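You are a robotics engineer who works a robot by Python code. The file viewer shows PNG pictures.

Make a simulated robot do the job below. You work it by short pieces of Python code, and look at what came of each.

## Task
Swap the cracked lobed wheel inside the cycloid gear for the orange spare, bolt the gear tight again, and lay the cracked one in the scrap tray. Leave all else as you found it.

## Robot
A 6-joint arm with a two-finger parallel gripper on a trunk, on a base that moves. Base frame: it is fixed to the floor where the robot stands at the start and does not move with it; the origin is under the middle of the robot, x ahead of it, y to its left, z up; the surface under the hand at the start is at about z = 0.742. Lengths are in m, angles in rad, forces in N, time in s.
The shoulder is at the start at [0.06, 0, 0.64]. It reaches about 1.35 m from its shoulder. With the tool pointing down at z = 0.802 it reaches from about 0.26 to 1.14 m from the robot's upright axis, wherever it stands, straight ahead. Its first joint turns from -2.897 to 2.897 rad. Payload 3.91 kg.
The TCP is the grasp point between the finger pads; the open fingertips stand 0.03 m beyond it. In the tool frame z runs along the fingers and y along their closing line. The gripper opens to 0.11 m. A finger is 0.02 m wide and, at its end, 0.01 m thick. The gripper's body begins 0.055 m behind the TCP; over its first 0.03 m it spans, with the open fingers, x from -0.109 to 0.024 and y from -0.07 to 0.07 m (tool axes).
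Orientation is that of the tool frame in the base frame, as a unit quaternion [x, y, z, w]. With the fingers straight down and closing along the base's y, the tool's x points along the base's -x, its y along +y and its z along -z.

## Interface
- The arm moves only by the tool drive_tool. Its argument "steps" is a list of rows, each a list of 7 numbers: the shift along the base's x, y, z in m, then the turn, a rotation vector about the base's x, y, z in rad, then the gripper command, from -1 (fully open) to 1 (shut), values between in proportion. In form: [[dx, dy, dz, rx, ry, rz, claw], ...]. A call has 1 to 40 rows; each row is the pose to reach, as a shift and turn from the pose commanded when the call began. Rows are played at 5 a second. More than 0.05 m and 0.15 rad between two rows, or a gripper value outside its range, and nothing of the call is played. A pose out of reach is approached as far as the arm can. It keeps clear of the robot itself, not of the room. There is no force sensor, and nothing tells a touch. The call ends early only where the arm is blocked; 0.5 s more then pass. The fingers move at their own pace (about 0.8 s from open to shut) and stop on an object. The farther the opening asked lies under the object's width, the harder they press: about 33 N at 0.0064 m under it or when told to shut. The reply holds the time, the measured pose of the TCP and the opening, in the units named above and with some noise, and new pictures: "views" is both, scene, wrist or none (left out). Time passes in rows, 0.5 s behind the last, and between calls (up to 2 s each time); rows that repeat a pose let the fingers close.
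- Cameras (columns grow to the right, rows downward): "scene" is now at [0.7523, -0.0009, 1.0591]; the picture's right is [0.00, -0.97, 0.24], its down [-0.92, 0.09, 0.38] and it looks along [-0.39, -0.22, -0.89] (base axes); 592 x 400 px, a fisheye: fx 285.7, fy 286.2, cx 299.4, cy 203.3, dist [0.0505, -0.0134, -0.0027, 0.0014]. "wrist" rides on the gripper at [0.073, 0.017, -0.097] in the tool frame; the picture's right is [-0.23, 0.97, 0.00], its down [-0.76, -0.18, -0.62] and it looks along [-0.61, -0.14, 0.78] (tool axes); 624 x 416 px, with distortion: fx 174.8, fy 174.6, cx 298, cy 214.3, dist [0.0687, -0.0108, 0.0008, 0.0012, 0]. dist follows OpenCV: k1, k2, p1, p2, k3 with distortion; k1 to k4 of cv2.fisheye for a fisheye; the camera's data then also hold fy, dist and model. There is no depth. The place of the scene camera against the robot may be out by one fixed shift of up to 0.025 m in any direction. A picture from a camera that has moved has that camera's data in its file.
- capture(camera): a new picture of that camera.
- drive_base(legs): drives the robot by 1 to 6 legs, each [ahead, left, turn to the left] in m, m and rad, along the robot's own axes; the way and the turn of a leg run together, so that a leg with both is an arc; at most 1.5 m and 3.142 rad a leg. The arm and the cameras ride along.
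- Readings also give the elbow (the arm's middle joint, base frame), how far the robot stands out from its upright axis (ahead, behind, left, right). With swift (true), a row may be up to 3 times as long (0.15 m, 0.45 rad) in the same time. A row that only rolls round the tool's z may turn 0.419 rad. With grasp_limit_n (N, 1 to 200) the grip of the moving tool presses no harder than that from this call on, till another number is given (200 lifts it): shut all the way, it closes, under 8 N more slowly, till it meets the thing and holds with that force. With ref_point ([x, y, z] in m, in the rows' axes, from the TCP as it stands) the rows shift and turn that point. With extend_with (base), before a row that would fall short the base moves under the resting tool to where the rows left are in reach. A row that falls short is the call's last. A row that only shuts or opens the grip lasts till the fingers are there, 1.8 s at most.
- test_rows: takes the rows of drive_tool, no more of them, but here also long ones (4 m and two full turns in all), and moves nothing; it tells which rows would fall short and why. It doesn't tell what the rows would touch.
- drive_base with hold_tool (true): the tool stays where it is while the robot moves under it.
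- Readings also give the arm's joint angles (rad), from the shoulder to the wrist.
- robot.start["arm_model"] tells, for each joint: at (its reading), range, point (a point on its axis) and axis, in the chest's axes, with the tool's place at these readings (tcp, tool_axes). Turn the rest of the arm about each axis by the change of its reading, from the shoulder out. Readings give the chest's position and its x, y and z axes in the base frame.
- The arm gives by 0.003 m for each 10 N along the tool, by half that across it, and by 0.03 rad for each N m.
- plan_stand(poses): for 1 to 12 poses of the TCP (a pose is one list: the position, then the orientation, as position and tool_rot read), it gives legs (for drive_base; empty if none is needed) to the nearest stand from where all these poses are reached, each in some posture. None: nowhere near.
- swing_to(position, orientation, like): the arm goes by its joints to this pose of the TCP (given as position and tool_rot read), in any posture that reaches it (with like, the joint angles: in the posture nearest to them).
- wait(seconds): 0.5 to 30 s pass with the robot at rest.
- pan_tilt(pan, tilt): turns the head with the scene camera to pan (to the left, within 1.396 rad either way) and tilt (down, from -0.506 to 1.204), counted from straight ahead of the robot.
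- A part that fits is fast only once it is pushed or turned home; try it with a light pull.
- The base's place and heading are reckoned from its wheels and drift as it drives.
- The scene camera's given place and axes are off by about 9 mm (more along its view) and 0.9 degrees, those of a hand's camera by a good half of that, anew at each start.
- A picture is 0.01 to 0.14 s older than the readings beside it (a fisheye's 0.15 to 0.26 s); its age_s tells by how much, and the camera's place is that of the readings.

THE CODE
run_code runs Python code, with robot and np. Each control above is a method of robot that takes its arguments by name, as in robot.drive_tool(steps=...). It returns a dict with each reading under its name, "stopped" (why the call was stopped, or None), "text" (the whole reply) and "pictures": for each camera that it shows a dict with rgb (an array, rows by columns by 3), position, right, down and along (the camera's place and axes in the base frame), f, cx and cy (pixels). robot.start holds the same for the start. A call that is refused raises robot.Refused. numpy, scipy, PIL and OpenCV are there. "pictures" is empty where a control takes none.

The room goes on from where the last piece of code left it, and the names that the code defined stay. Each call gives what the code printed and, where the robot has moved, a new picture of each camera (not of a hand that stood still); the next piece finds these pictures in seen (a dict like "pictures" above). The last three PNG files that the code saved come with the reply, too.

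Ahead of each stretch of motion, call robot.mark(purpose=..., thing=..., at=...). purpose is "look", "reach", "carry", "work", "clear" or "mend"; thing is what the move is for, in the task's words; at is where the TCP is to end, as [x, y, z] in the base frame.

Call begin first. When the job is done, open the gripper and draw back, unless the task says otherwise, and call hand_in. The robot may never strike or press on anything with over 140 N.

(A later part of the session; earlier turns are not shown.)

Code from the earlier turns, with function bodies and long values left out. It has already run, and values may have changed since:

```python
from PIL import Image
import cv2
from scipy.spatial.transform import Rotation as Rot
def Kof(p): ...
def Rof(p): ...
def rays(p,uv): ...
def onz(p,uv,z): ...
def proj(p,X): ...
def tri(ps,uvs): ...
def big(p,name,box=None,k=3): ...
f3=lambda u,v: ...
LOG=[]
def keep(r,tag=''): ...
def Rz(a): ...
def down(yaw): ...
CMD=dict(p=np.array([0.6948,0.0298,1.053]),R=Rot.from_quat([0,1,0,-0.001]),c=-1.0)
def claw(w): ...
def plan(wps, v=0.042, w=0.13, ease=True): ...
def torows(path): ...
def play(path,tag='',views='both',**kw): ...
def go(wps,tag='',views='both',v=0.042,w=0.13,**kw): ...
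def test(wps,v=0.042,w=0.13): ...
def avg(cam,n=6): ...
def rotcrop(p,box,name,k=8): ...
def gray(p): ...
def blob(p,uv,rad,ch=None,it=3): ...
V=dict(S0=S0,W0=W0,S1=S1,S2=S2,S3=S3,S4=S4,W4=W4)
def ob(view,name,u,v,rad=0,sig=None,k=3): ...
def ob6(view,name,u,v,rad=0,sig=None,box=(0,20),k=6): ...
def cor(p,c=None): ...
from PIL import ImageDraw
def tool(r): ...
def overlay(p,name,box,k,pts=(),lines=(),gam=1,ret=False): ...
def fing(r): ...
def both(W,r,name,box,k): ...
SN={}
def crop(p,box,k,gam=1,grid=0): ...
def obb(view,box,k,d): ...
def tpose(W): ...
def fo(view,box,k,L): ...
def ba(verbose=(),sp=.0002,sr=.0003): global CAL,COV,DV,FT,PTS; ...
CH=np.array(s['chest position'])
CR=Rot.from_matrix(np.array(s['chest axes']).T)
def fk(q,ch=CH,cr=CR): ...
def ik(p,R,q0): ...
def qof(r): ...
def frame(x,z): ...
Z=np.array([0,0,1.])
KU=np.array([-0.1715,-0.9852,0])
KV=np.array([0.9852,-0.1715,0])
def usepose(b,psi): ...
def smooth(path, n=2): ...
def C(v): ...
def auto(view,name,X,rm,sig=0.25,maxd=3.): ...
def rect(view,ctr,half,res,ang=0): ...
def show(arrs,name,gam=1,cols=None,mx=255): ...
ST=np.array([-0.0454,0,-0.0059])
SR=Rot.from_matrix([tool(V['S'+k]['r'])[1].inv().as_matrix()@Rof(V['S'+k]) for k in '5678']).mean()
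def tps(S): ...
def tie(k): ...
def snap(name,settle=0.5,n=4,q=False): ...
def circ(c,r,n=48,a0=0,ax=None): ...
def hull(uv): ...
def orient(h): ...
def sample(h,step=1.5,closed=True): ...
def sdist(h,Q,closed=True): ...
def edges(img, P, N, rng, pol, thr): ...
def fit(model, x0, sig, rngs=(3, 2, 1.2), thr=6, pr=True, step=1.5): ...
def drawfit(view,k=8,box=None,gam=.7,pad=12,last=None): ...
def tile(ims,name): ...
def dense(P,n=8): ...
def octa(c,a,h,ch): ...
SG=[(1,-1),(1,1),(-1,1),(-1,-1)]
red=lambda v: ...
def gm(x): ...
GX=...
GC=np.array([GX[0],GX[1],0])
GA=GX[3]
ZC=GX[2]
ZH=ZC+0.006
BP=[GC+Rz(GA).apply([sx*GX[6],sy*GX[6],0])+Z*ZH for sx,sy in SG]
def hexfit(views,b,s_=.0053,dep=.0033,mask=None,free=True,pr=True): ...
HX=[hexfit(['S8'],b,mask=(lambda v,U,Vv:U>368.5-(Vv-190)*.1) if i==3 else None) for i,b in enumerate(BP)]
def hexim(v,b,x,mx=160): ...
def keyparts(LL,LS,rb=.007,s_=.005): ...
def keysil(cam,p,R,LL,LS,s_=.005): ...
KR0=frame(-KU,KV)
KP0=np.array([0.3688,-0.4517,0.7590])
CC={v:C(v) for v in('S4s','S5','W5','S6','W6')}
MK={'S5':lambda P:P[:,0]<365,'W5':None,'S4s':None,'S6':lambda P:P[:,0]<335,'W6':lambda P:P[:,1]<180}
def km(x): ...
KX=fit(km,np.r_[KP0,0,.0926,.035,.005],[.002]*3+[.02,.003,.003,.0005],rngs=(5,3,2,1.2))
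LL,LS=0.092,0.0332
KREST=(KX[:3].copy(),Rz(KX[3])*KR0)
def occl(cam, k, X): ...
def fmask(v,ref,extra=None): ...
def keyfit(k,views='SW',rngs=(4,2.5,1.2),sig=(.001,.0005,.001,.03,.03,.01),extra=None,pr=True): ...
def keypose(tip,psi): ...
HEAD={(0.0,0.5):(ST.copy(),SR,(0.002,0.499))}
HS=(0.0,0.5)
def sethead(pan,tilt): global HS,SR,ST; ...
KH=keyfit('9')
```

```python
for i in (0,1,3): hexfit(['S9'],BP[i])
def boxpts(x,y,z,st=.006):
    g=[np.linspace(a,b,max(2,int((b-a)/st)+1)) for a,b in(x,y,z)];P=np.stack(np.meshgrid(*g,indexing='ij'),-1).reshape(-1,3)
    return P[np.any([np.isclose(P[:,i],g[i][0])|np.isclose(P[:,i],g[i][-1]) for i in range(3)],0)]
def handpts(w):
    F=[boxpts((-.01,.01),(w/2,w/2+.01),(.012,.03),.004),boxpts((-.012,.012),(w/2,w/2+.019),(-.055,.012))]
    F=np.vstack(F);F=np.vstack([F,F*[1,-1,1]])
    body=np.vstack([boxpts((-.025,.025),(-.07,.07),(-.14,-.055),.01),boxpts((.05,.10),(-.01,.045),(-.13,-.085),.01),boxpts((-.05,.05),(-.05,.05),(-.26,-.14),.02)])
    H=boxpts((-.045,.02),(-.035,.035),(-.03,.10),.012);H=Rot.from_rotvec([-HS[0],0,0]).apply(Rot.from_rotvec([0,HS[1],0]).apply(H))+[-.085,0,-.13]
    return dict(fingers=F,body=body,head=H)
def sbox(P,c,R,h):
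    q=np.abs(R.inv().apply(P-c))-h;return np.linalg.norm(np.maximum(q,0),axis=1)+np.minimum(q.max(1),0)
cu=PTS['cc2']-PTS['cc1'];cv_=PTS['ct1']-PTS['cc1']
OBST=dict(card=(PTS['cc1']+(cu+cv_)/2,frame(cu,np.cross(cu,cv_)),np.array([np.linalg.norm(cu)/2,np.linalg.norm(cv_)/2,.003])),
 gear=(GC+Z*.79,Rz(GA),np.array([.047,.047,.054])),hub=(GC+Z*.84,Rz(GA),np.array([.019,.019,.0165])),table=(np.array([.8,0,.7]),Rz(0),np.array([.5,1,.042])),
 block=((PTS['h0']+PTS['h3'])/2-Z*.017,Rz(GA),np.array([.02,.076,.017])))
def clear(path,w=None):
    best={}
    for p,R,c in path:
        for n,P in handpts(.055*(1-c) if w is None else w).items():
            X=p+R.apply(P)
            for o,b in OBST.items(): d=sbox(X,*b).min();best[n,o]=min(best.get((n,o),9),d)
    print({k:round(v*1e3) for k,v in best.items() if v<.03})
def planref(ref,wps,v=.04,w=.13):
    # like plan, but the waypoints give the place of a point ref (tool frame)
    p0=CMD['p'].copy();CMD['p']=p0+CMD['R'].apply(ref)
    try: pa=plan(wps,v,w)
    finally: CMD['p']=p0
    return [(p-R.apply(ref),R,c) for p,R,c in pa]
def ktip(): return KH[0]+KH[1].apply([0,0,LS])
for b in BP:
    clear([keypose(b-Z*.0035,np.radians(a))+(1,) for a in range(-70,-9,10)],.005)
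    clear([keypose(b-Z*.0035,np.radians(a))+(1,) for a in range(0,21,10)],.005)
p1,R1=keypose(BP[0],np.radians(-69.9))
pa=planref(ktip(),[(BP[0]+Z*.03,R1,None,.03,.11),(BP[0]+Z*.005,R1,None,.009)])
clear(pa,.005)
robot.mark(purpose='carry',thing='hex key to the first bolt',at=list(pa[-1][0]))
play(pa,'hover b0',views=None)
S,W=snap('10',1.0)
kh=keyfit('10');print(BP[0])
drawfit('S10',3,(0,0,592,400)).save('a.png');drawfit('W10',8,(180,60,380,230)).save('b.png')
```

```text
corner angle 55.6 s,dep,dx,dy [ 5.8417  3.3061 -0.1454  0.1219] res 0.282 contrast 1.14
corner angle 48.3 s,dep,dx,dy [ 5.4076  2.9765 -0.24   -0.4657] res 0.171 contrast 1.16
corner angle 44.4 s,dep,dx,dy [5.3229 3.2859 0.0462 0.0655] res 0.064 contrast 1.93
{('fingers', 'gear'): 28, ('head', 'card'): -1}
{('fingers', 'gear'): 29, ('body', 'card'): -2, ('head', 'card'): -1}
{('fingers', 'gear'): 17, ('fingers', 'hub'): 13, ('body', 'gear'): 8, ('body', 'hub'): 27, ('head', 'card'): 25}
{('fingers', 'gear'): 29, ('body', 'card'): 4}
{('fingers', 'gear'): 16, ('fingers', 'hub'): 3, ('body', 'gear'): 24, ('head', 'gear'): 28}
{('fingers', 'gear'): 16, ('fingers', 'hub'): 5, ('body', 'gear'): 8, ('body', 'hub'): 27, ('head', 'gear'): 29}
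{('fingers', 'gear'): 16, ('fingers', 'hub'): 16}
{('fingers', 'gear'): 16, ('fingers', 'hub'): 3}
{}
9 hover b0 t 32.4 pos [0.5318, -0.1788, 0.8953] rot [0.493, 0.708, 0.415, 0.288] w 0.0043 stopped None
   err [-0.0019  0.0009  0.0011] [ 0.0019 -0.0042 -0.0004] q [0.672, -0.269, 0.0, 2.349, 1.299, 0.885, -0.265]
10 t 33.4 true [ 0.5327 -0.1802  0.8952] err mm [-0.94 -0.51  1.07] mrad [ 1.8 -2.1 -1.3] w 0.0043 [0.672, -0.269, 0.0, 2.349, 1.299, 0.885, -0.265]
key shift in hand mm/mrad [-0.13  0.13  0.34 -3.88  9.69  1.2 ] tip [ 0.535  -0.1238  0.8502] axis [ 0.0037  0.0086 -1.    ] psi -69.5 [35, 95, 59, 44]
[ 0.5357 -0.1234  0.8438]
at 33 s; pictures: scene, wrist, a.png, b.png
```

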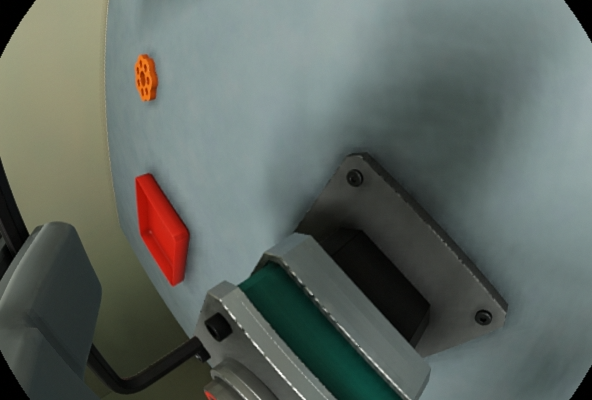

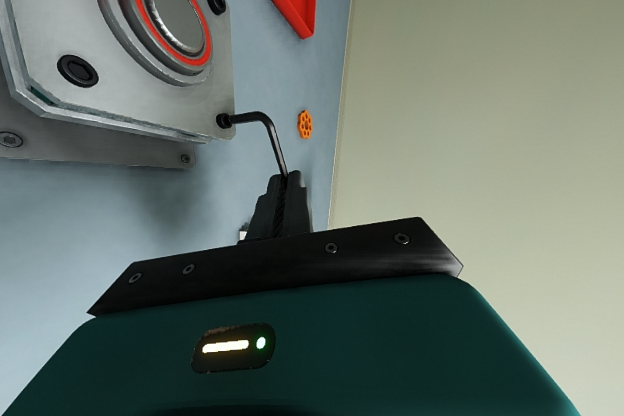

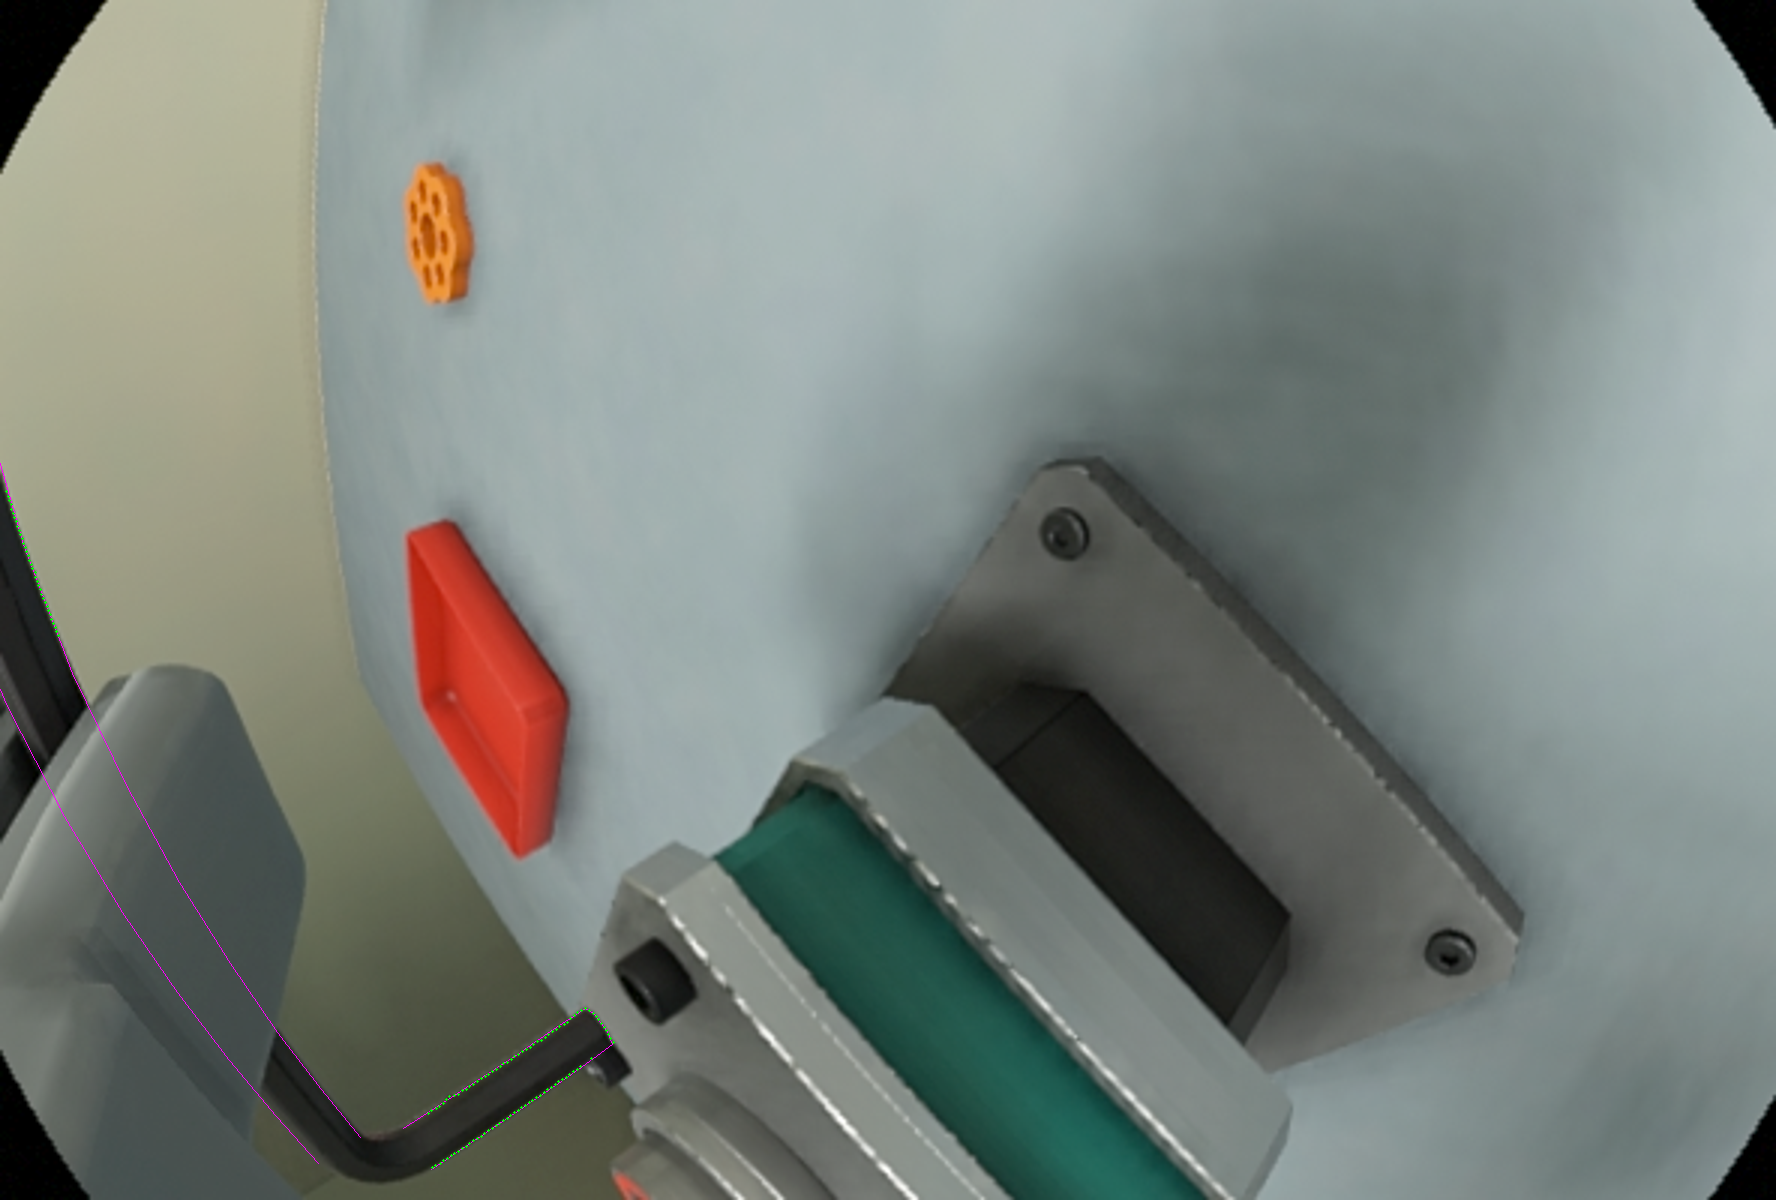

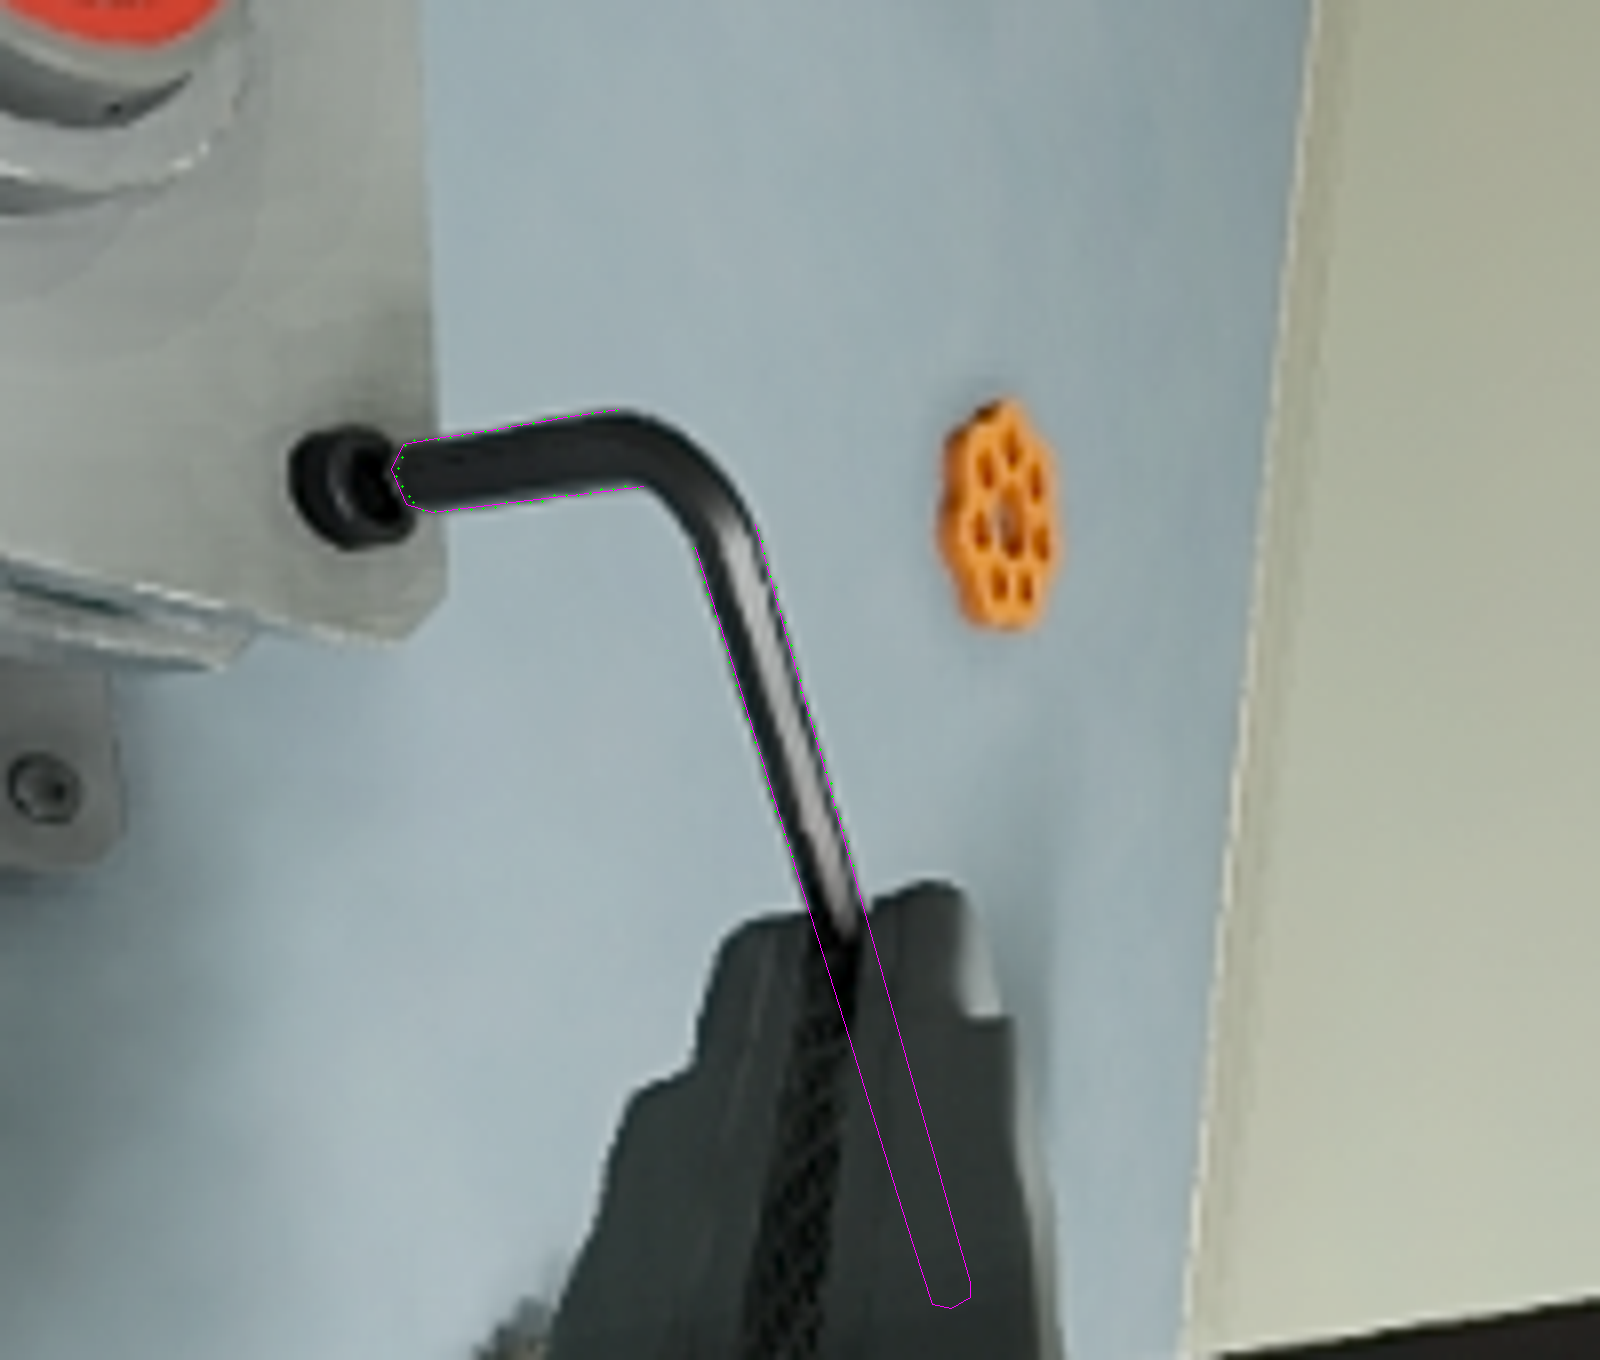

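```python
def headframe(pan,tilt): return Rot.from_rotvec([-pan,0,0])*Rot.from_rotvec([0,tilt,0])
print(headframe(-.328,.499).apply([-.024,0,.129])+[-.085,0,-.13])
for r in [l['r'] for l in LOG]+[SN[k]['r'] for k in SN]+[robot.wait(seconds=.5)]:
    p,R=tool(r);H=R*headframe(*r['head pan, tilt']);pv=p+R.apply([-.085,0,-.13]);so=r['stands out']
    for d,val in(([1,0,0],so[0]),([0,-1,0],so[3])):
        d=Rz(.003).apply(d);e=val+np.array([-.0008,.0012,0])@d
        body=max((p+R.apply(handpts(.01)['body']))@d)
        if val>.31: print(r['t'],d.round(),'head dir',H.inv().apply(d).round(2),'ext from pivot %.3f'%(e-pv@d),'| tool dir',R.inv().apply(d).round(2),'ext from tcp %.3f'%(e-p@d),'my body %.3f'%(body-p@d))
for a in range(-70,1,10): print(a,end=' ');clear([keypose(BP[0]-Z*.0035,np.radians(a))+(1,)],.005)
```

```text
[-0.0443 -0.0402 -0.0119]
0.0 [1. 0. 0.] head dir [-0.92  0.   -0.39] ext from pivot 0.028 | tool dir [-1.  0. -0.] ext from tcp 0.113 my body 0.051
1.5 [1. 0. 0.] head dir [-0.94  0.   -0.35] ext from pivot 0.030 | tool dir [-1.  0. -0.] ext from tcp 0.115 my body 0.051
5.3 [1. 0. 0.] head dir [-0.43 -0.57  0.7 ] ext from pivot 0.098 | tool dir [-0.16 -0.99  0.  ] ext from tcp 0.112 my body 0.073
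5.3 [ 0. -1.  0.] head dir [ 0.88 -0.1   0.46] ext from pivot 0.180 | tool dir [ 0.99 -0.16 -0.  ] ext from tcp 0.097 my body 0.101
6.6 [1. 0. 0.] head dir [-0.05 -0.66  0.75] ext from pivot 0.090 | tool dir [-0.16 -0.99 -0.01] ext from tcp 0.104 my body 0.074
6.6 [ 0. -1.  0.] head dir [ 0.99 -0.11 -0.03] ext from pivot 0.180 | tool dir [ 0.99 -0.16 -0.  ] ext from tcp 0.097 my body 0.101
8.2 [1. 0. 0.] head dir [-0.15 -0.99 -0.05] ext from pivot 0.052 | tool dir [-0.16 -0.99 -0.01] ext from tcp 0.066 my body 0.074
8.2 [ 0. -1.  0.] head dir [ 0.94 -0.16  0.29] ext from pivot 0.180 | tool dir [ 0.99 -0.16 -0.  ] ext from tcp 0.097 my body 0.101
14.6 [1. 0. 0.] head dir [-0.14 -0.99 -0.08] ext from pivot 0.056 | tool dir [-0.16 -0.99 -0.01] ext from tcp 0.070 my body 0.074
14.6 [ 0. -1.  0.] head dir [ 0.87 -0.16  0.47] ext from pivot 0.178 | tool dir [ 0.99 -0.16 -0.  ] ext from tcp 0.095 my body 0.100
17.0 [1. 0. 0.] head dir [-0.38 -0.86  0.35] ext from pivot 0.080 | tool dir [-0.17 -0.86  0.49] ext from tcp 0.031 my body 0.037
17.0 [ 0. -1.  0.] head dir [ 0.82 -0.15  0.55] ext from pivot 0.182 | tool dir [ 0.99 -0.15  0.09] ext from tcp 0.087 my body 0.093
19.6 [1. 0. 0.] head dir [-0.39 -0.85  0.35] ext from pivot 0.077 | tool dir [-0.18 -0.85  0.5 ] ext from tcp 0.027 my body 0.037
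19.6 [ 0. -1.  0.] head dir [ 0.82 -0.15  0.55] ext from pivot 0.182 | tool dir [ 0.98 -0.15  0.09] ext from tcp 0.086 my body 0.092
24.8 [1. 0. 0.] head dir [-0.87  0.17 -0.47] ext from pivot 0.030 | tool dir [-0.98  0.17  0.01] ext from tcp 0.112 my body 0.057
32.4 [1. 0. 0.] head dir [-0.6   0.7   0.39] ext from pivot 0.111 | tool dir [-0.34  0.46  0.82] ext from tcp 0.034 my body -0.004
32.4 [ 0. -1.  0.] head dir [-0.71 -0.26 -0.65] ext from pivot 0.023 | tool dir [-0.94 -0.17 -0.3 ] ext from tcp 0.142 my body 0.134
15.1 [1. 0. 0.] head dir [-0.14 -0.99 -0.08] ext from pivot 0.057 | tool dir [-0.16 -0.99 -0.01] ext from tcp 0.071 my body 0.074
15.1 [ 0. -1.  0.] head dir [ 0.87 -0.16  0.47] ext from pivot 0.178 | tool dir [ 0.99 -0.16 -0.  ] ext from tcp 0.094 my body 0.100
18.0 [1. 0. 0.] head dir [-0.39 -0.85  0.35] ext from pivot 0.080 | tool dir [-0.17 -0.85  0.49] ext from tcp 0.031 my body 0.037
18.0 [ 0. -1.  0.] head dir [ 0.82 -0.15  0.55] ext from pivot 0.181 | tool dir [ 0.98 -0.15  0.09] ext from tcp 0.086 my body 0.093
20.1 [1. 0. 0.] head dir [-0.39 -0.85  0.35] ext from pivot 0.077 | tool dir [-0.17 -0.85  0.5 ] ext from tcp 0.027 my body 0.037
20.1 [ 0. -1.  0.] head dir [ 0.82 -0.15  0.55] ext from pivot 0.180 | tool dir [ 0.98 -0.15  0.09] ext from tcp 0.085 my body 0.093
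25.8 [1. 0. 0.] head dir [-0.87  0.17 -0.47] ext from pivot 0.030 | tool dir [-0.98  0.17  0.  ] ext from tcp 0.114 my body 0.057
25.8 [1. 0. 0.] head dir [-0.87  0.17 -0.47] ext from pivot 0.030 | tool dir [-0.98  0.17  0.  ] ext from tcp 0.114 my body 0.057
33.4 [1. 0. 0.] head dir [-0.6   0.7   0.38] ext from pivot 0.111 | tool dir [-0.34  0.46  0.82] ext from tcp 0.034 my body -0.004
33.4 [ 0. -1.  0.] head dir [-0.71 -0.26 -0.65] ext from pivot 0.023 | tool dir [-0.94 -0.17 -0.3 ] ext from tcp 0.142 my body 0.134
33.9 [1. 0. 0.] head dir [-0.6   0.7   0.38] ext from pivot 0.111 | tool dir [-0.34  0.46  0.82] ext from tcp 0.034 my body -0.004
33.9 [ 0. -1.  0.] head dir [-0.71 -0.26 -0.65] ext from pivot 0.023 | tool dir [-0.94 -0.17 -0.3 ] ext from tcp 0.142 my body 0.134
-70 {('fingers', 'gear'): 29}
-60 {('fingers', 'gear'): 28}
-50 {('fingers', 'gear'): 28}
-40 {('fingers', 'gear'): 29}
-30 {}
-20 {('head', 'card'): 25}
-10 {('head', 'card'): -1}
0 {('head', 'card'): -1}
at 34 s; pictures: scene, wrist
```

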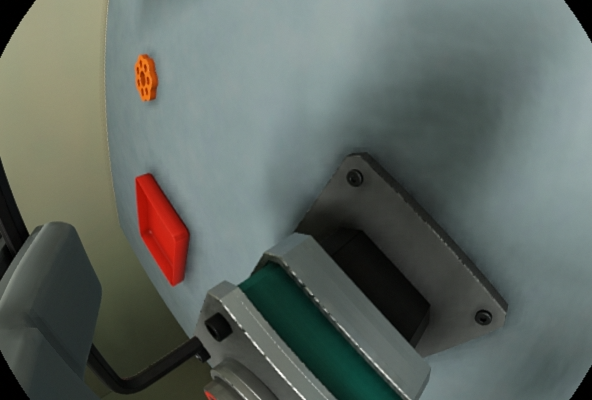

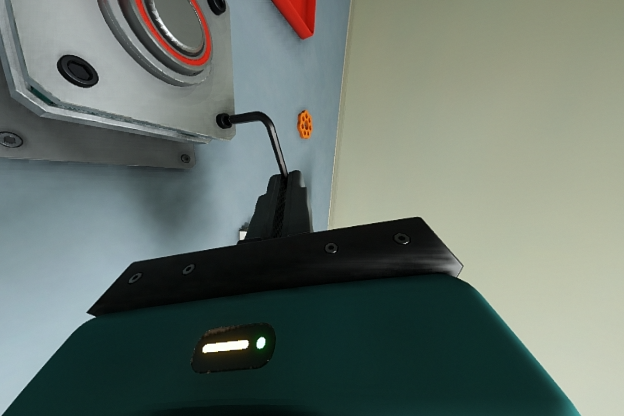

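```python
_fib=lambda n:(lambda i:np.c_[np.sqrt(1-(1-2*i/n)**2)*np.cos(2.39996*i),np.sqrt(1-(1-2*i/n)**2)*np.sin(2.39996*i),1-2*i/n])(np.arange(n)+.5)
def handpts(w):
    F=[boxpts((-.01,.01),(w/2,w/2+.01),(.012,.03),.004),boxpts((-.012,.012),(w/2,w/2+.019),(-.055,.012))]
    F=np.vstack(F);F=np.vstack([F,F*[1,-1,1]])
    body=np.vstack([boxpts((-.025,.025),(-.068,.068),(-.14,-.055),.01),boxpts((.05,.095),(-.01,.045),(-.13,-.085),.01),boxpts((-.045,.045),(-.045,.045),(-.26,-.14),.02)])
    H=np.vstack([boxpts((-.047,.015),(-.035,.035),(.035,.10),.012),_fib(80)*.026])
    return dict(fingers=F,body=body,head=headframe(*HS).apply(H)+[-.085,0,-.13])
for a in (-20,-10,-5,0): print(a,end=' ');clear([keypose(BP[0]-Z*.0035,np.radians(a))+(1,)],.005)
def nearpoly(h,d):
    return lambda P:np.array([cv2.pointPolygonTest(h.astype(np.float32),(float(a),float(b)),True)<-d for a,b in P])
def boltfit(k,b,views='SW',kh=None,pr=True,sig=(.001,.001,.001),rngs=(3,2,1.2)):
    p,R=SN[k]['p'],SN[k]['R'];CC={v+k:C(v+k) for v in views};MK={}
    for v,c in CC.items():
        ex=None if kh is None else nearpoly(hull(proj(c,p+R.apply(kh[0]+kh[1].apply(keyparts(LL,LS)[1])))),2.5)
        MK[v]=fmask(v,b,ex)
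    m=lambda x:[dict(view=v,uv=hull(proj(c,np.r_[circ(b+x,.0044),circ(b+x-Z*.0005,.0049),circ(b+x-Z*.006,.0049)])),pol=1,mask=MK[v]) for v,c in CC.items()]
    x=fit(m,np.zeros(3),sig,rngs=rngs,pr=False,step=1.)
    if pr: print('bolt shift',(x*1e3).round(2),'sd',(fit.sd*1e3).round(2),[len(q) for q in fit.last[1]])
    return b+x
b=boltfit('10',BP[0],kh=kh)
tile([drawfit('S10',16),drawfit('W10',16)],'a.png')
tip=SN['10']['p']+SN['10']['R'].apply(kh[0]+kh[1].apply([0,0,LS]));print('tip-bolt',(tip-b)*1e3)
```

```text
-20 {('head', 'card'): 23}
-10 {('head', 'card'): 3}
-5 {('head', 'card'): 13}
0 {('head', 'card'): 16}
bolt shift [-0.19 -0.27  0.37] sd [0.04 0.05 0.03] [86, 38]
tip-bolt [-0.529  -0.0764  6.0509]
at 34 s; pictures: a.png
```

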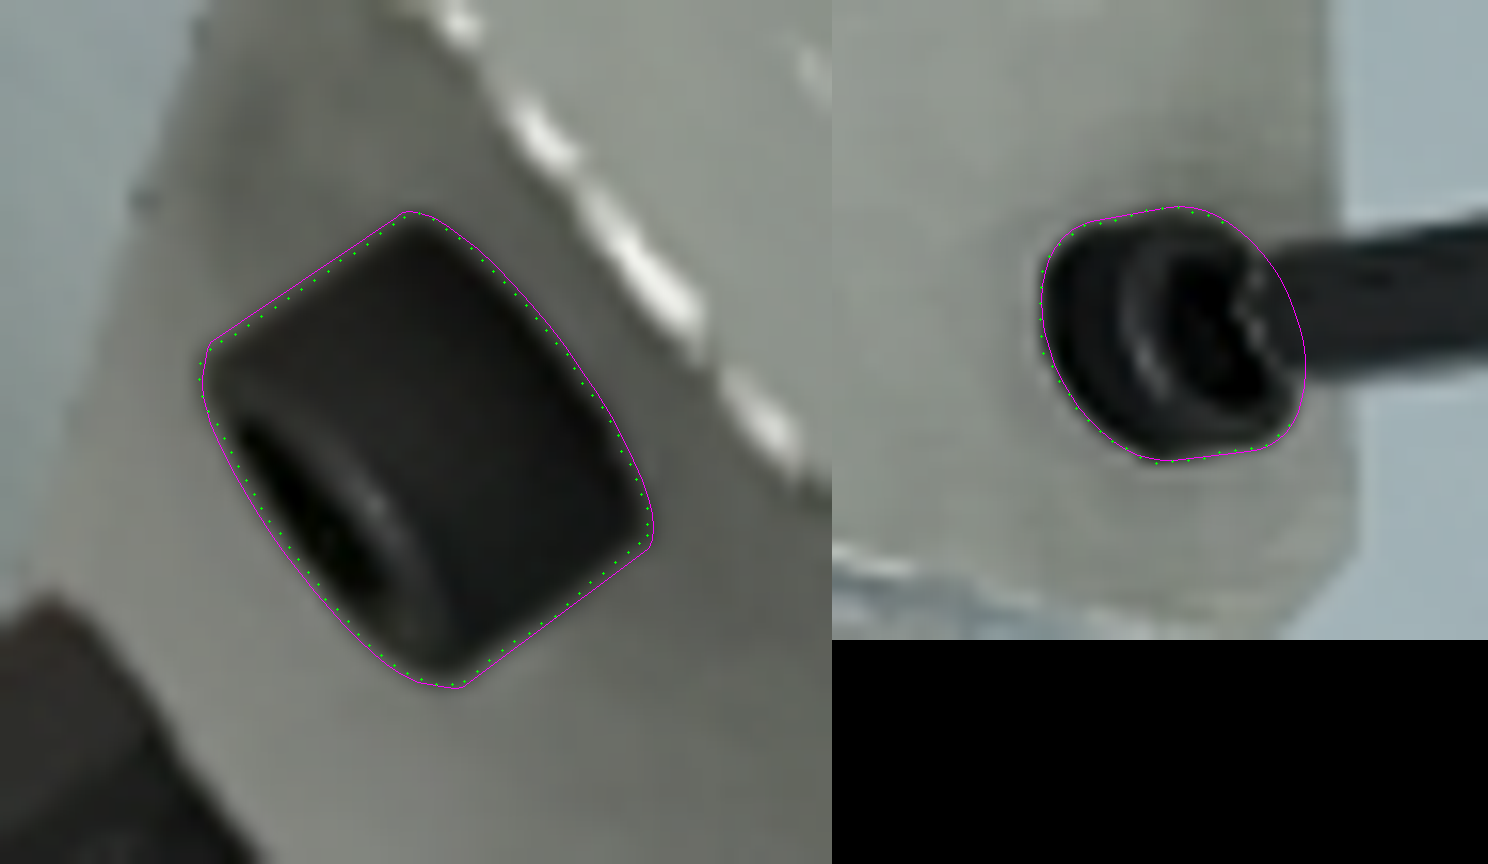

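```python
KH=kh
NS=[10]
def nxt(): NS[0]+=1;return str(NS[0])
def keylook(b,settle=.5,pr=True,refit=True):
    k=nxt();snap(k,settle);kh=keyfit(k,pr=pr);keylook.kf=fit.last
    bb=boltfit(k,b,kh=kh,pr=pr) if refit else b
    tip=SN[k]['p']+SN[k]['R'].apply(kh[0]+kh[1].apply([0,0,LS]));print('  tip-bolt mm',((tip-bb)*1e3).round(2))
    ims=[]
    for v,h,z in(('S'+k,40,10),('W'+k,25,16)):
        u=proj(C(v),b+Z*.003)[0].astype(int);ims.append(crop(V[v],(u[0]-h,u[1]-h,u[0]+h,u[1]+h),z,.6))
    tile(ims,'k%s.png'%k)
    return tip-bb,kh,bb
robot.mark(purpose='work',thing='hex key into the first bolt',at=list(CMD['p']-Z*.009))
go([(CMD['p']+[.0005,.0001,-.005],None,None,.003)],'mouth',views=None)
d,kh,bb=keylook(b)
```

```text
10 mouth t 34.9 pos [0.5328, -0.1796, 0.8908] rot [0.494, 0.709, 0.414, 0.287] w 0.0043 stopped None
   err [-0.0014 -0.      0.0016] [ 0.0012 -0.0004 -0.0006] q [0.67, -0.264, 0.0, 2.354, 1.307, 0.881, -0.279]
11 t 35.4 true [ 0.5332 -0.1809  0.8901] err mm [-0.94 -1.31  0.98] mrad [ 1.9 -2.  -1.3] w 0.0043 [0.672, -0.262, 0.0, 2.354, 1.307, 0.883, -0.279]
key shift in hand mm/mrad [  0.27   0.39   0.92  15.49   4.92 -20.3 ] tip [ 0.5354 -0.1248  0.8443] axis [-0.0056 -0.011  -0.9999] psi -68.7 [34, 100, 59, 33]
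bolt shift [-0.12 -0.09  0.15] sd [0.04 0.05 0.03] [65, 35]
  tip-bolt mm [-0.07 -1.   -0.08]
at 35 s; pictures: scene, wrist, k11.png
```

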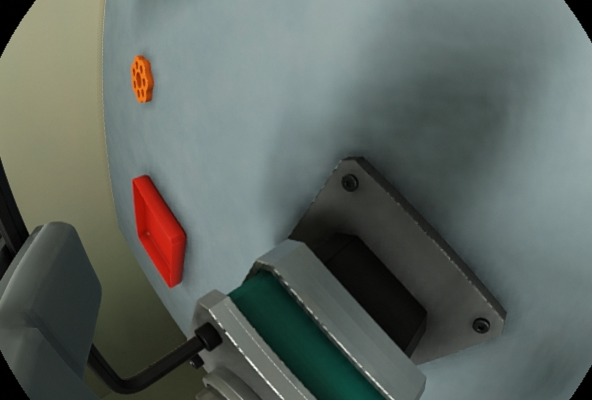

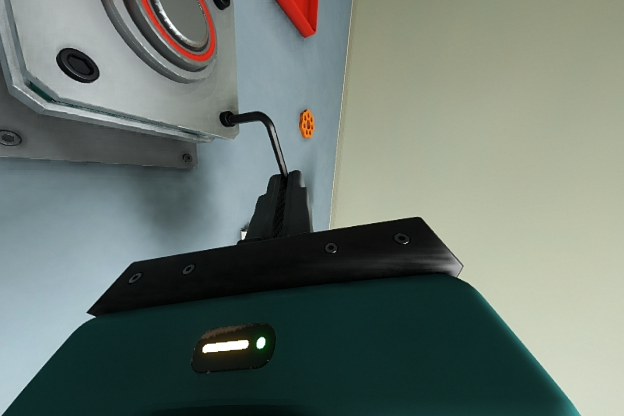

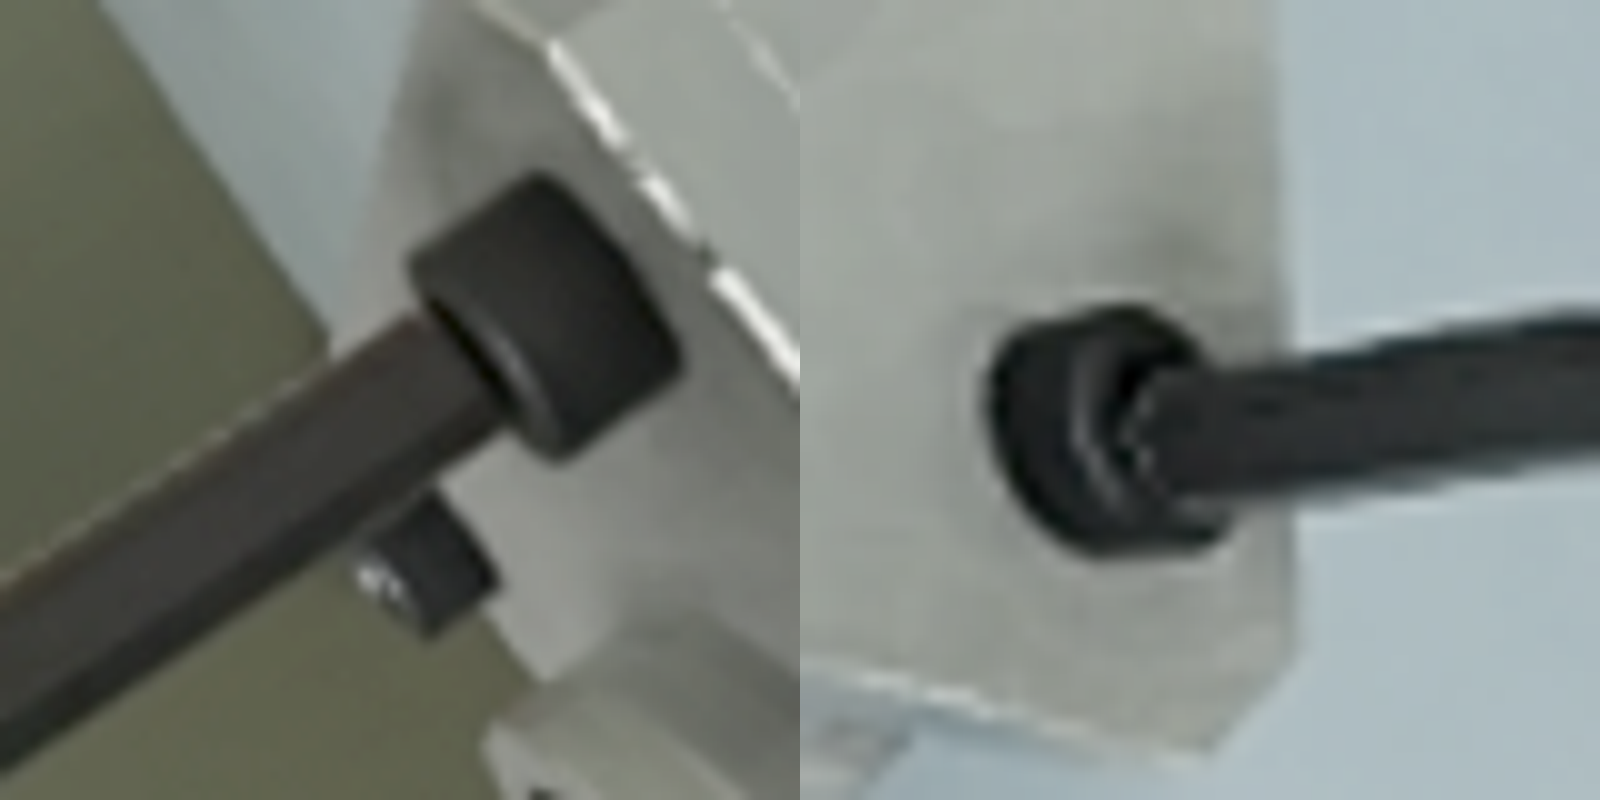

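```python
def jerr(k,pr=True):
    d=SN[k];r=d['r'];q0=qof(r);ch=np.array(r['chest position']);cr=Rot.from_matrix(np.array(r['chest axes']).T)
    qc=ik(d['cmd']['p'],d['cmd']['R'],q0)
    # undo the chest's lean
    Q=CR*cr.inv();qt=ik(CH+Q.apply(d['p']-ch),Q*d['R'],q0);qt0=ik(d['p'],d['R'],q0)
    if pr: print(k,'qc',(np.degrees(qc)).round(3),'true-cmd mrad',((qt0-qc)*1e3).round(2),'lean out',((qt-qc)*1e3).round(2),'read-cmd',((q0-qc)*1e3).round(1),r['chest position'],r['position'])
    return qc,qt0
for k in ['5','6','7','8','10','11']: jerr(k)
```

```text
5 qc [  51.317   -4.352  122.281   -0.004   62.072 -132.318] true-cmd mrad [ 0.52 -2.28 -1.85 -2.47  6.98  2.72] lean out [-3.49 -3.39 -1.27 -4.61  7.4   7.72] read-cmd [ 1.4 -6.  -3.2  0.1  9.6  0.4] [0.0621, -0.001, 0.6399] [0.3754, -0.3952, 0.817]
6 qc [  62.572   -9.791  133.394   35.688   42.976 -166.386] true-cmd mrad [ 1.68 -0.38 -2.7  -7.78  5.14  4.04] lean out [ -3.08  -1.39  -2.28 -11.65   2.64  10.59] read-cmd [ 1.9 -4.1 -3.2 -6.9  8.9  3. ] [0.0618, -0.0008, 0.6399] [0.3573, -0.3954, 0.7926]
7 qc [  61.662   -8.477  133.835   36.681   41.116 -167.03 ] true-cmd mrad [ 2.54 -3.37  0.    0.59  3.35 -0.79] lean out [-2.19 -4.27  0.41 -3.46  0.72  5.89] read-cmd [ 3.8 -7.  -0.9  0.8  6.4 -0.8] [0.0618, -0.0008, 0.6399] [0.3651, -0.3963, 0.7788]
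8 qc [ 11.659 -14.738 118.567  -0.004  76.173  -1.662] true-cmd mrad [ 1.77  0.06  0.67 -1.44 -4.93 -3.15] lean out [ 0.9   4.61 -2.89 -2.08 -4.4  -2.12] read-cmd [ 0.5 -4.8 -1.4 -1.9 -1.5 -2. ] [0.061, 0.0005, 0.6395] [0.4879, -0.0892, 0.9346]
10 qc [ 38.357 -14.986 134.603  74.512  50.508 -15.517] true-cmd mrad [ 2.91 -1.79  0.16  1.25  2.92  0.51] lean out [-1.1   1.81 -3.01  0.46 -0.98  2.8 ] read-cmd [ 2.5 -7.4 -0.3 -1.5  3.5  5.8] [0.0609, 0.0004, 0.6395] [0.5318, -0.1788, 0.8951]
11 qc [ 38.3   -14.7   134.954  75.039  50.293 -16.299] true-cmd mrad [ 4.52 -0.77 -0.45  0.99  4.23 -0.37] lean out [ 0.6   2.73 -3.62  0.28  0.43  1.87] read-cmd [ 3.5 -5.4 -1.4 -2.7  5.2  5.5] [0.0609, 0.0004, 0.6395] [0.5328, -0.1811, 0.8892]
at 35 s; pictures: none, as the robot has not moved
```

```python
def keyfit(k,views='SW',rngs=(3,2,1.2),sig=(.0004,.0002,.0004,.01,.01,.003),b=None,pr=True):
    p,R=SN[k]['p'],SN[k]['R'];CC={v+k:C(v+k) for v in views};ref=p+R.apply(ktip())
    MK={v:fmask(v,ref,None if b is None else nearpoly(hull(proj(c,np.r_[circ(b,.005),circ(b-Z*.006,.005)])),2)) for v,c in CC.items()};g=np.array([0,0,.025])
    def pose(x):
        Q=Rot.from_rotvec(x[3:]);return g+Q.apply(KH[0]-g)+x[:3],Q*KH[1]
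    def bend(c,a,B):
        t=np.linspace(0,np.pi/2,9);rb=RB;cen=np.c_[rb-rb*np.sin(t),0*t,rb-rb*np.cos(t)];nr=np.c_[-np.sin(t),0*t,-np.cos(t)];h=np.arange(6)*np.pi/3;r=.00475/np.sqrt(3)
        P=cen[:,None]+nr[:,None]*(r*np.cos(h))[None,:,None]+np.array([0,1,0])*(r*np.sin(h))[None,:,None]
        uv=proj(c,a+B.apply(P.reshape(-1,3))).reshape(-1,6,2);ax=uv.mean(1);d=np.gradient(ax,axis=0);n=np.c_[d[:,1],-d[:,0]];o=((uv-ax[:,None])*n[:,None]).sum(2);j=np.arange(9)
        return [uv[j,o.argmax(1)],uv[j,o.argmin(1)][::-1]]
    def m(x):
        a,B=pose(x);a=p+R.apply(a);B=R*B
        return [dict(view=v,uv=u,pol=1,closed=False,mask=MK[v],thr=3) for v,c in CC.items() for u in keysil(c,a,B,LL,LS,.00475)+bend(c,a,B)]
    x=fit(m,np.zeros(6),sig,rngs=rngs,pr=False);a,B=pose(x)
    if pr: print('  key shift in hand mm/mrad',(x*1e3).round(2),'axis',(R*B).apply([0,0,1]),'psi %.1f'%np.degrees(np.arctan2(*(R*B).apply([1,0,0])[1::-1])))
    return [a,B]
for RB in(.005,.006,.007,.008,.009):
    keyfit('9');M,Q=fit.last;print(RB,[np.median(sdist(m['uv'],q,False)).round(2) for m,q in zip(M,Q) if len(q)])
```

```text
key shift in hand mm/mrad [ 0.14 -0.11 -0.31  0.69 -9.18 -1.64] axis [-0.1462 -0.8566 -0.4948] psi -10.0
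0.005 [np.float64(0.03), np.float64(-0.46), np.float64(0.0), np.float64(0.02), np.float64(0.84), np.float64(-0.9)]
  key shift in hand mm/mrad [ 0.13 -0.11 -0.32 -3.51 -7.27 -2.33] axis [-0.1462 -0.8545 -0.4984] psi -9.9
0.006 [np.float64(0.05), np.float64(-0.56), np.float64(0.01), np.float64(0.03), np.float64(0.86), np.float64(-0.88)]
  key shift in hand mm/mrad [ 0.12 -0.11 -0.33 -5.76 -6.12 -2.96] axis [-0.146  -0.8534 -0.5004] psi -9.9
0.007 [np.float64(0.06), np.float64(-0.54), np.float64(0.04), np.float64(0.04), np.float64(0.55), np.float64(-0.45)]
  key shift in hand mm/mrad [ 0.13 -0.11 -0.33 -1.37 -8.21 -1.8 ] axis [-0.1464 -0.8556 -0.4966] psi -9.9
0.008 [np.float64(0.04), np.float64(-0.51), np.float64(0.05), np.float64(0.03), np.float64(0.19), np.float64(-0.09)]
  key shift in hand mm/mrad [  0.13  -0.12  -0.35   3.86 -10.86  -0.02] axis [-0.1471 -0.8581 -0.492 ] psi -10.0
0.009 [np.float64(0.04), np.float64(-0.49), np.float64(0.04), np.float64(0.04), np.float64(-0.08), np.float64(0.18)]
at 35 s; pictures: none, as the robot has not moved
```

```python
RB=.0075
KH=keyfit('10',b=b);keyfit('11',b=b)
def keylook(b,settle=.5,pr=True,refit=True,save=True):
    k=nxt();snap(k,settle);kh=keyfit(k,b=b,pr=pr);keylook.kf=fit.last
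    bb=boltfit(k,b,kh=kh,pr=pr) if refit else b
    tip=SN[k]['p']+SN[k]['R'].apply(kh[0]+kh[1].apply([0,0,LS]));print('  tip-bolt mm',((tip-bb)*1e3).round(2),'rigid',((SN[k]['p']+SN[k]['R'].apply(ktip())-bb)*1e3).round(2))
    ims=[]
    for v,h,z in(('S'+k,50,5),('W'+k,25,10)):
        u=proj(C(v),b+Z*.003)[0].astype(int);ims.append(crop(V[v],(u[0]-h,u[1]-h,u[0]+h,u[1]+h),z,.6))
    if save: tile(ims,'k%s.png'%k)
    return tip-bb,kh,bb
go([(CMD['p']+[.0001,.001,0],None,None)],'centre',views=None)
d,kh,bb=keylook(b);jerr('12');
```

```text
key shift in hand mm/mrad [-0.05  0.    0.01 -1.01  1.06 -0.8 ] axis [ 0.0047  0.0088 -1.    ] psi -69.5
  key shift in hand mm/mrad [ 0.05  0.05  0.14  4.6  -0.34 -3.17] axis [ 0.0013  0.0046 -1.    ] psi -69.4
11 centre t 36.0 pos [0.5322, -0.179, 0.8899] rot [0.494, 0.709, 0.414, 0.287] w 0.0043 stopped None
   err [-0.0021 -0.0004  0.0007] [ 0.0012 -0.0004 -0.0006] q [0.672, -0.264, 0.0, 2.356, 1.307, 0.881, -0.279]
12 t 36.5 true [ 0.5325 -0.1796  0.8899] err mm [-1.74 -1.01  0.78] mrad [ 1.8 -2.1 -1.4] w 0.0043 [0.672, -0.265, 0.0, 2.356, 1.307, 0.881, -0.279]
  key shift in hand mm/mrad [ 0.05  0.04  0.15  5.33 -0.39 -3.17] axis [ 0.0007  0.0042 -1.    ] psi -69.4
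bolt shift [-0.07  0.05  0.07] sd [0.04 0.05 0.03] [66, 36]
  tip-bolt mm [-0.73  0.34  0.48] rigid [-0.66  0.41  0.67]
12 qc [ 38.176 -14.758 135.     75.069  50.192 -16.248] true-cmd mrad [ 5.18 -2.14  1.05  0.96  4.67 -0.82] lean out [ 1.26  1.37 -2.12  0.26  0.86  1.41] read-cmd [ 5.7 -7.4 -0.2 -3.2  5.   4.6] [0.0609, 0.0004, 0.6395] [0.5321, -0.1788, 0.8898]
at 36 s; pictures: scene, wrist, k12.png
```

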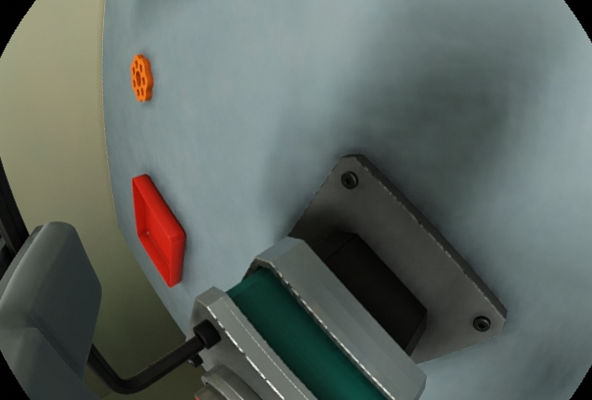

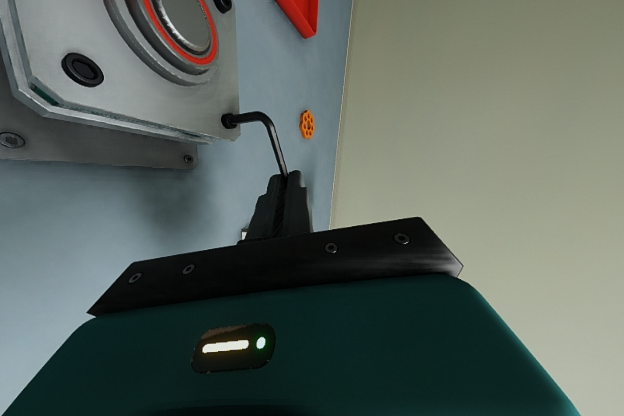

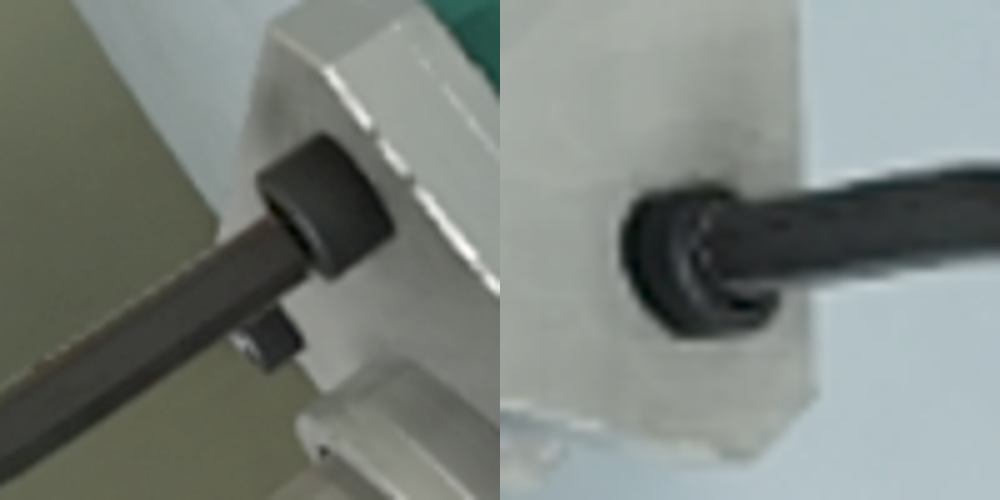

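```python
RB=.0085
go([(CMD['p']+[.0006,-.0003,0],None,None)],'centre',views=None)
d,kh,bb=keylook(b);jerr('13');
for k in('10','11','12','13'): print(k,SN[k]['cmd']['p'],SN[k]['p'],V['S'+k]['position'],V['S'+k]['along'],V['S'+k]['right'],V['W'+k]['raw']['position'],SN[k]['r']['position'],SN[k]['r']['elbow'])
```

```text
12 centre t 36.9 pos [0.5337, -0.18, 0.8909] rot [0.494, 0.709, 0.414, 0.287] w 0.0043 stopped None
   err [-0.0012 -0.0011  0.0017] [ 0.0012 -0.0004 -0.0006] q [0.67, -0.264, 0.0, 2.354, 1.307, 0.881, -0.278]
13 t 37.4 true [ 0.5334 -0.18    0.8907] err mm [-1.43 -1.11  1.58] mrad [ 1.9 -2.  -1.4] w 0.0043 [0.67, -0.264, 0.0, 2.354, 1.307, 0.881, -0.278]
  key shift in hand mm/mrad [ 0.07  0.02  0.06  5.26 -1.52 -0.26] axis [ 0.0001  0.0062 -1.    ] psi -69.5
bolt shift [-0.07  0.01  0.06] sd [0.04 0.05 0.03] [69, 37]
  tip-bolt mm [0.18 0.07 1.42] rigid [0.24 0.05 1.48]
13 qc [ 38.156 -14.687 134.944  75.087  50.172 -16.261] true-cmd mrad [ 4.88 -2.3  -0.45 -0.29  4.82  1.46] lean out [ 0.97  1.22 -3.62 -1.    1.02  3.69] read-cmd [ 4.1 -7.7 -1.2 -3.5  5.3  5.8] [0.0609, 0.0004, 0.6395] [0.5338, -0.18, 0.8911]
10 [ 0.5337 -0.1797  0.8942] [ 0.5327 -0.1802  0.8952] [ 0.5196 -0.2333  0.8664] [ 0.3822  0.652  -0.6548] [-0.7004 -0.2578 -0.6656] [ 0.4349 -0.1383  0.9574] [0.5318, -0.1788, 0.8951] [-0.0301, 0.0707, 1.2235]
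11 [ 0.5342 -0.1796  0.8892] [ 0.5332 -0.1809  0.8901] [ 0.5201 -0.234   0.8613] [ 0.3822  0.6521 -0.6548] [-0.7004 -0.2578 -0.6656] [ 0.4338 -0.1382  0.9537] [0.5328, -0.1811, 0.8892] [-0.0239, 0.0697, 1.2251]
12 [ 0.5343 -0.1786  0.8892] [ 0.5325 -0.1796  0.8899] [ 0.5194 -0.2327  0.8611] [ 0.3823  0.652  -0.6548] [-0.7004 -0.2578 -0.6656] [ 0.4333 -0.139   0.9537] [0.5321, -0.1788, 0.8898] [-0.0251, 0.0669, 1.2257]
13 [ 0.5349 -0.1789  0.8892] [ 0.5334 -0.18    0.8907] [ 0.5203 -0.2331  0.8619] [ 0.3823  0.652  -0.6548] [-0.7004 -0.2577 -0.6656] [ 0.4343 -0.1377  0.9526] [0.5338, -0.18, 0.8911] [-0.0281, 0.0673, 1.2245]
at 37 s; pictures: scene, wrist, k13.png
```

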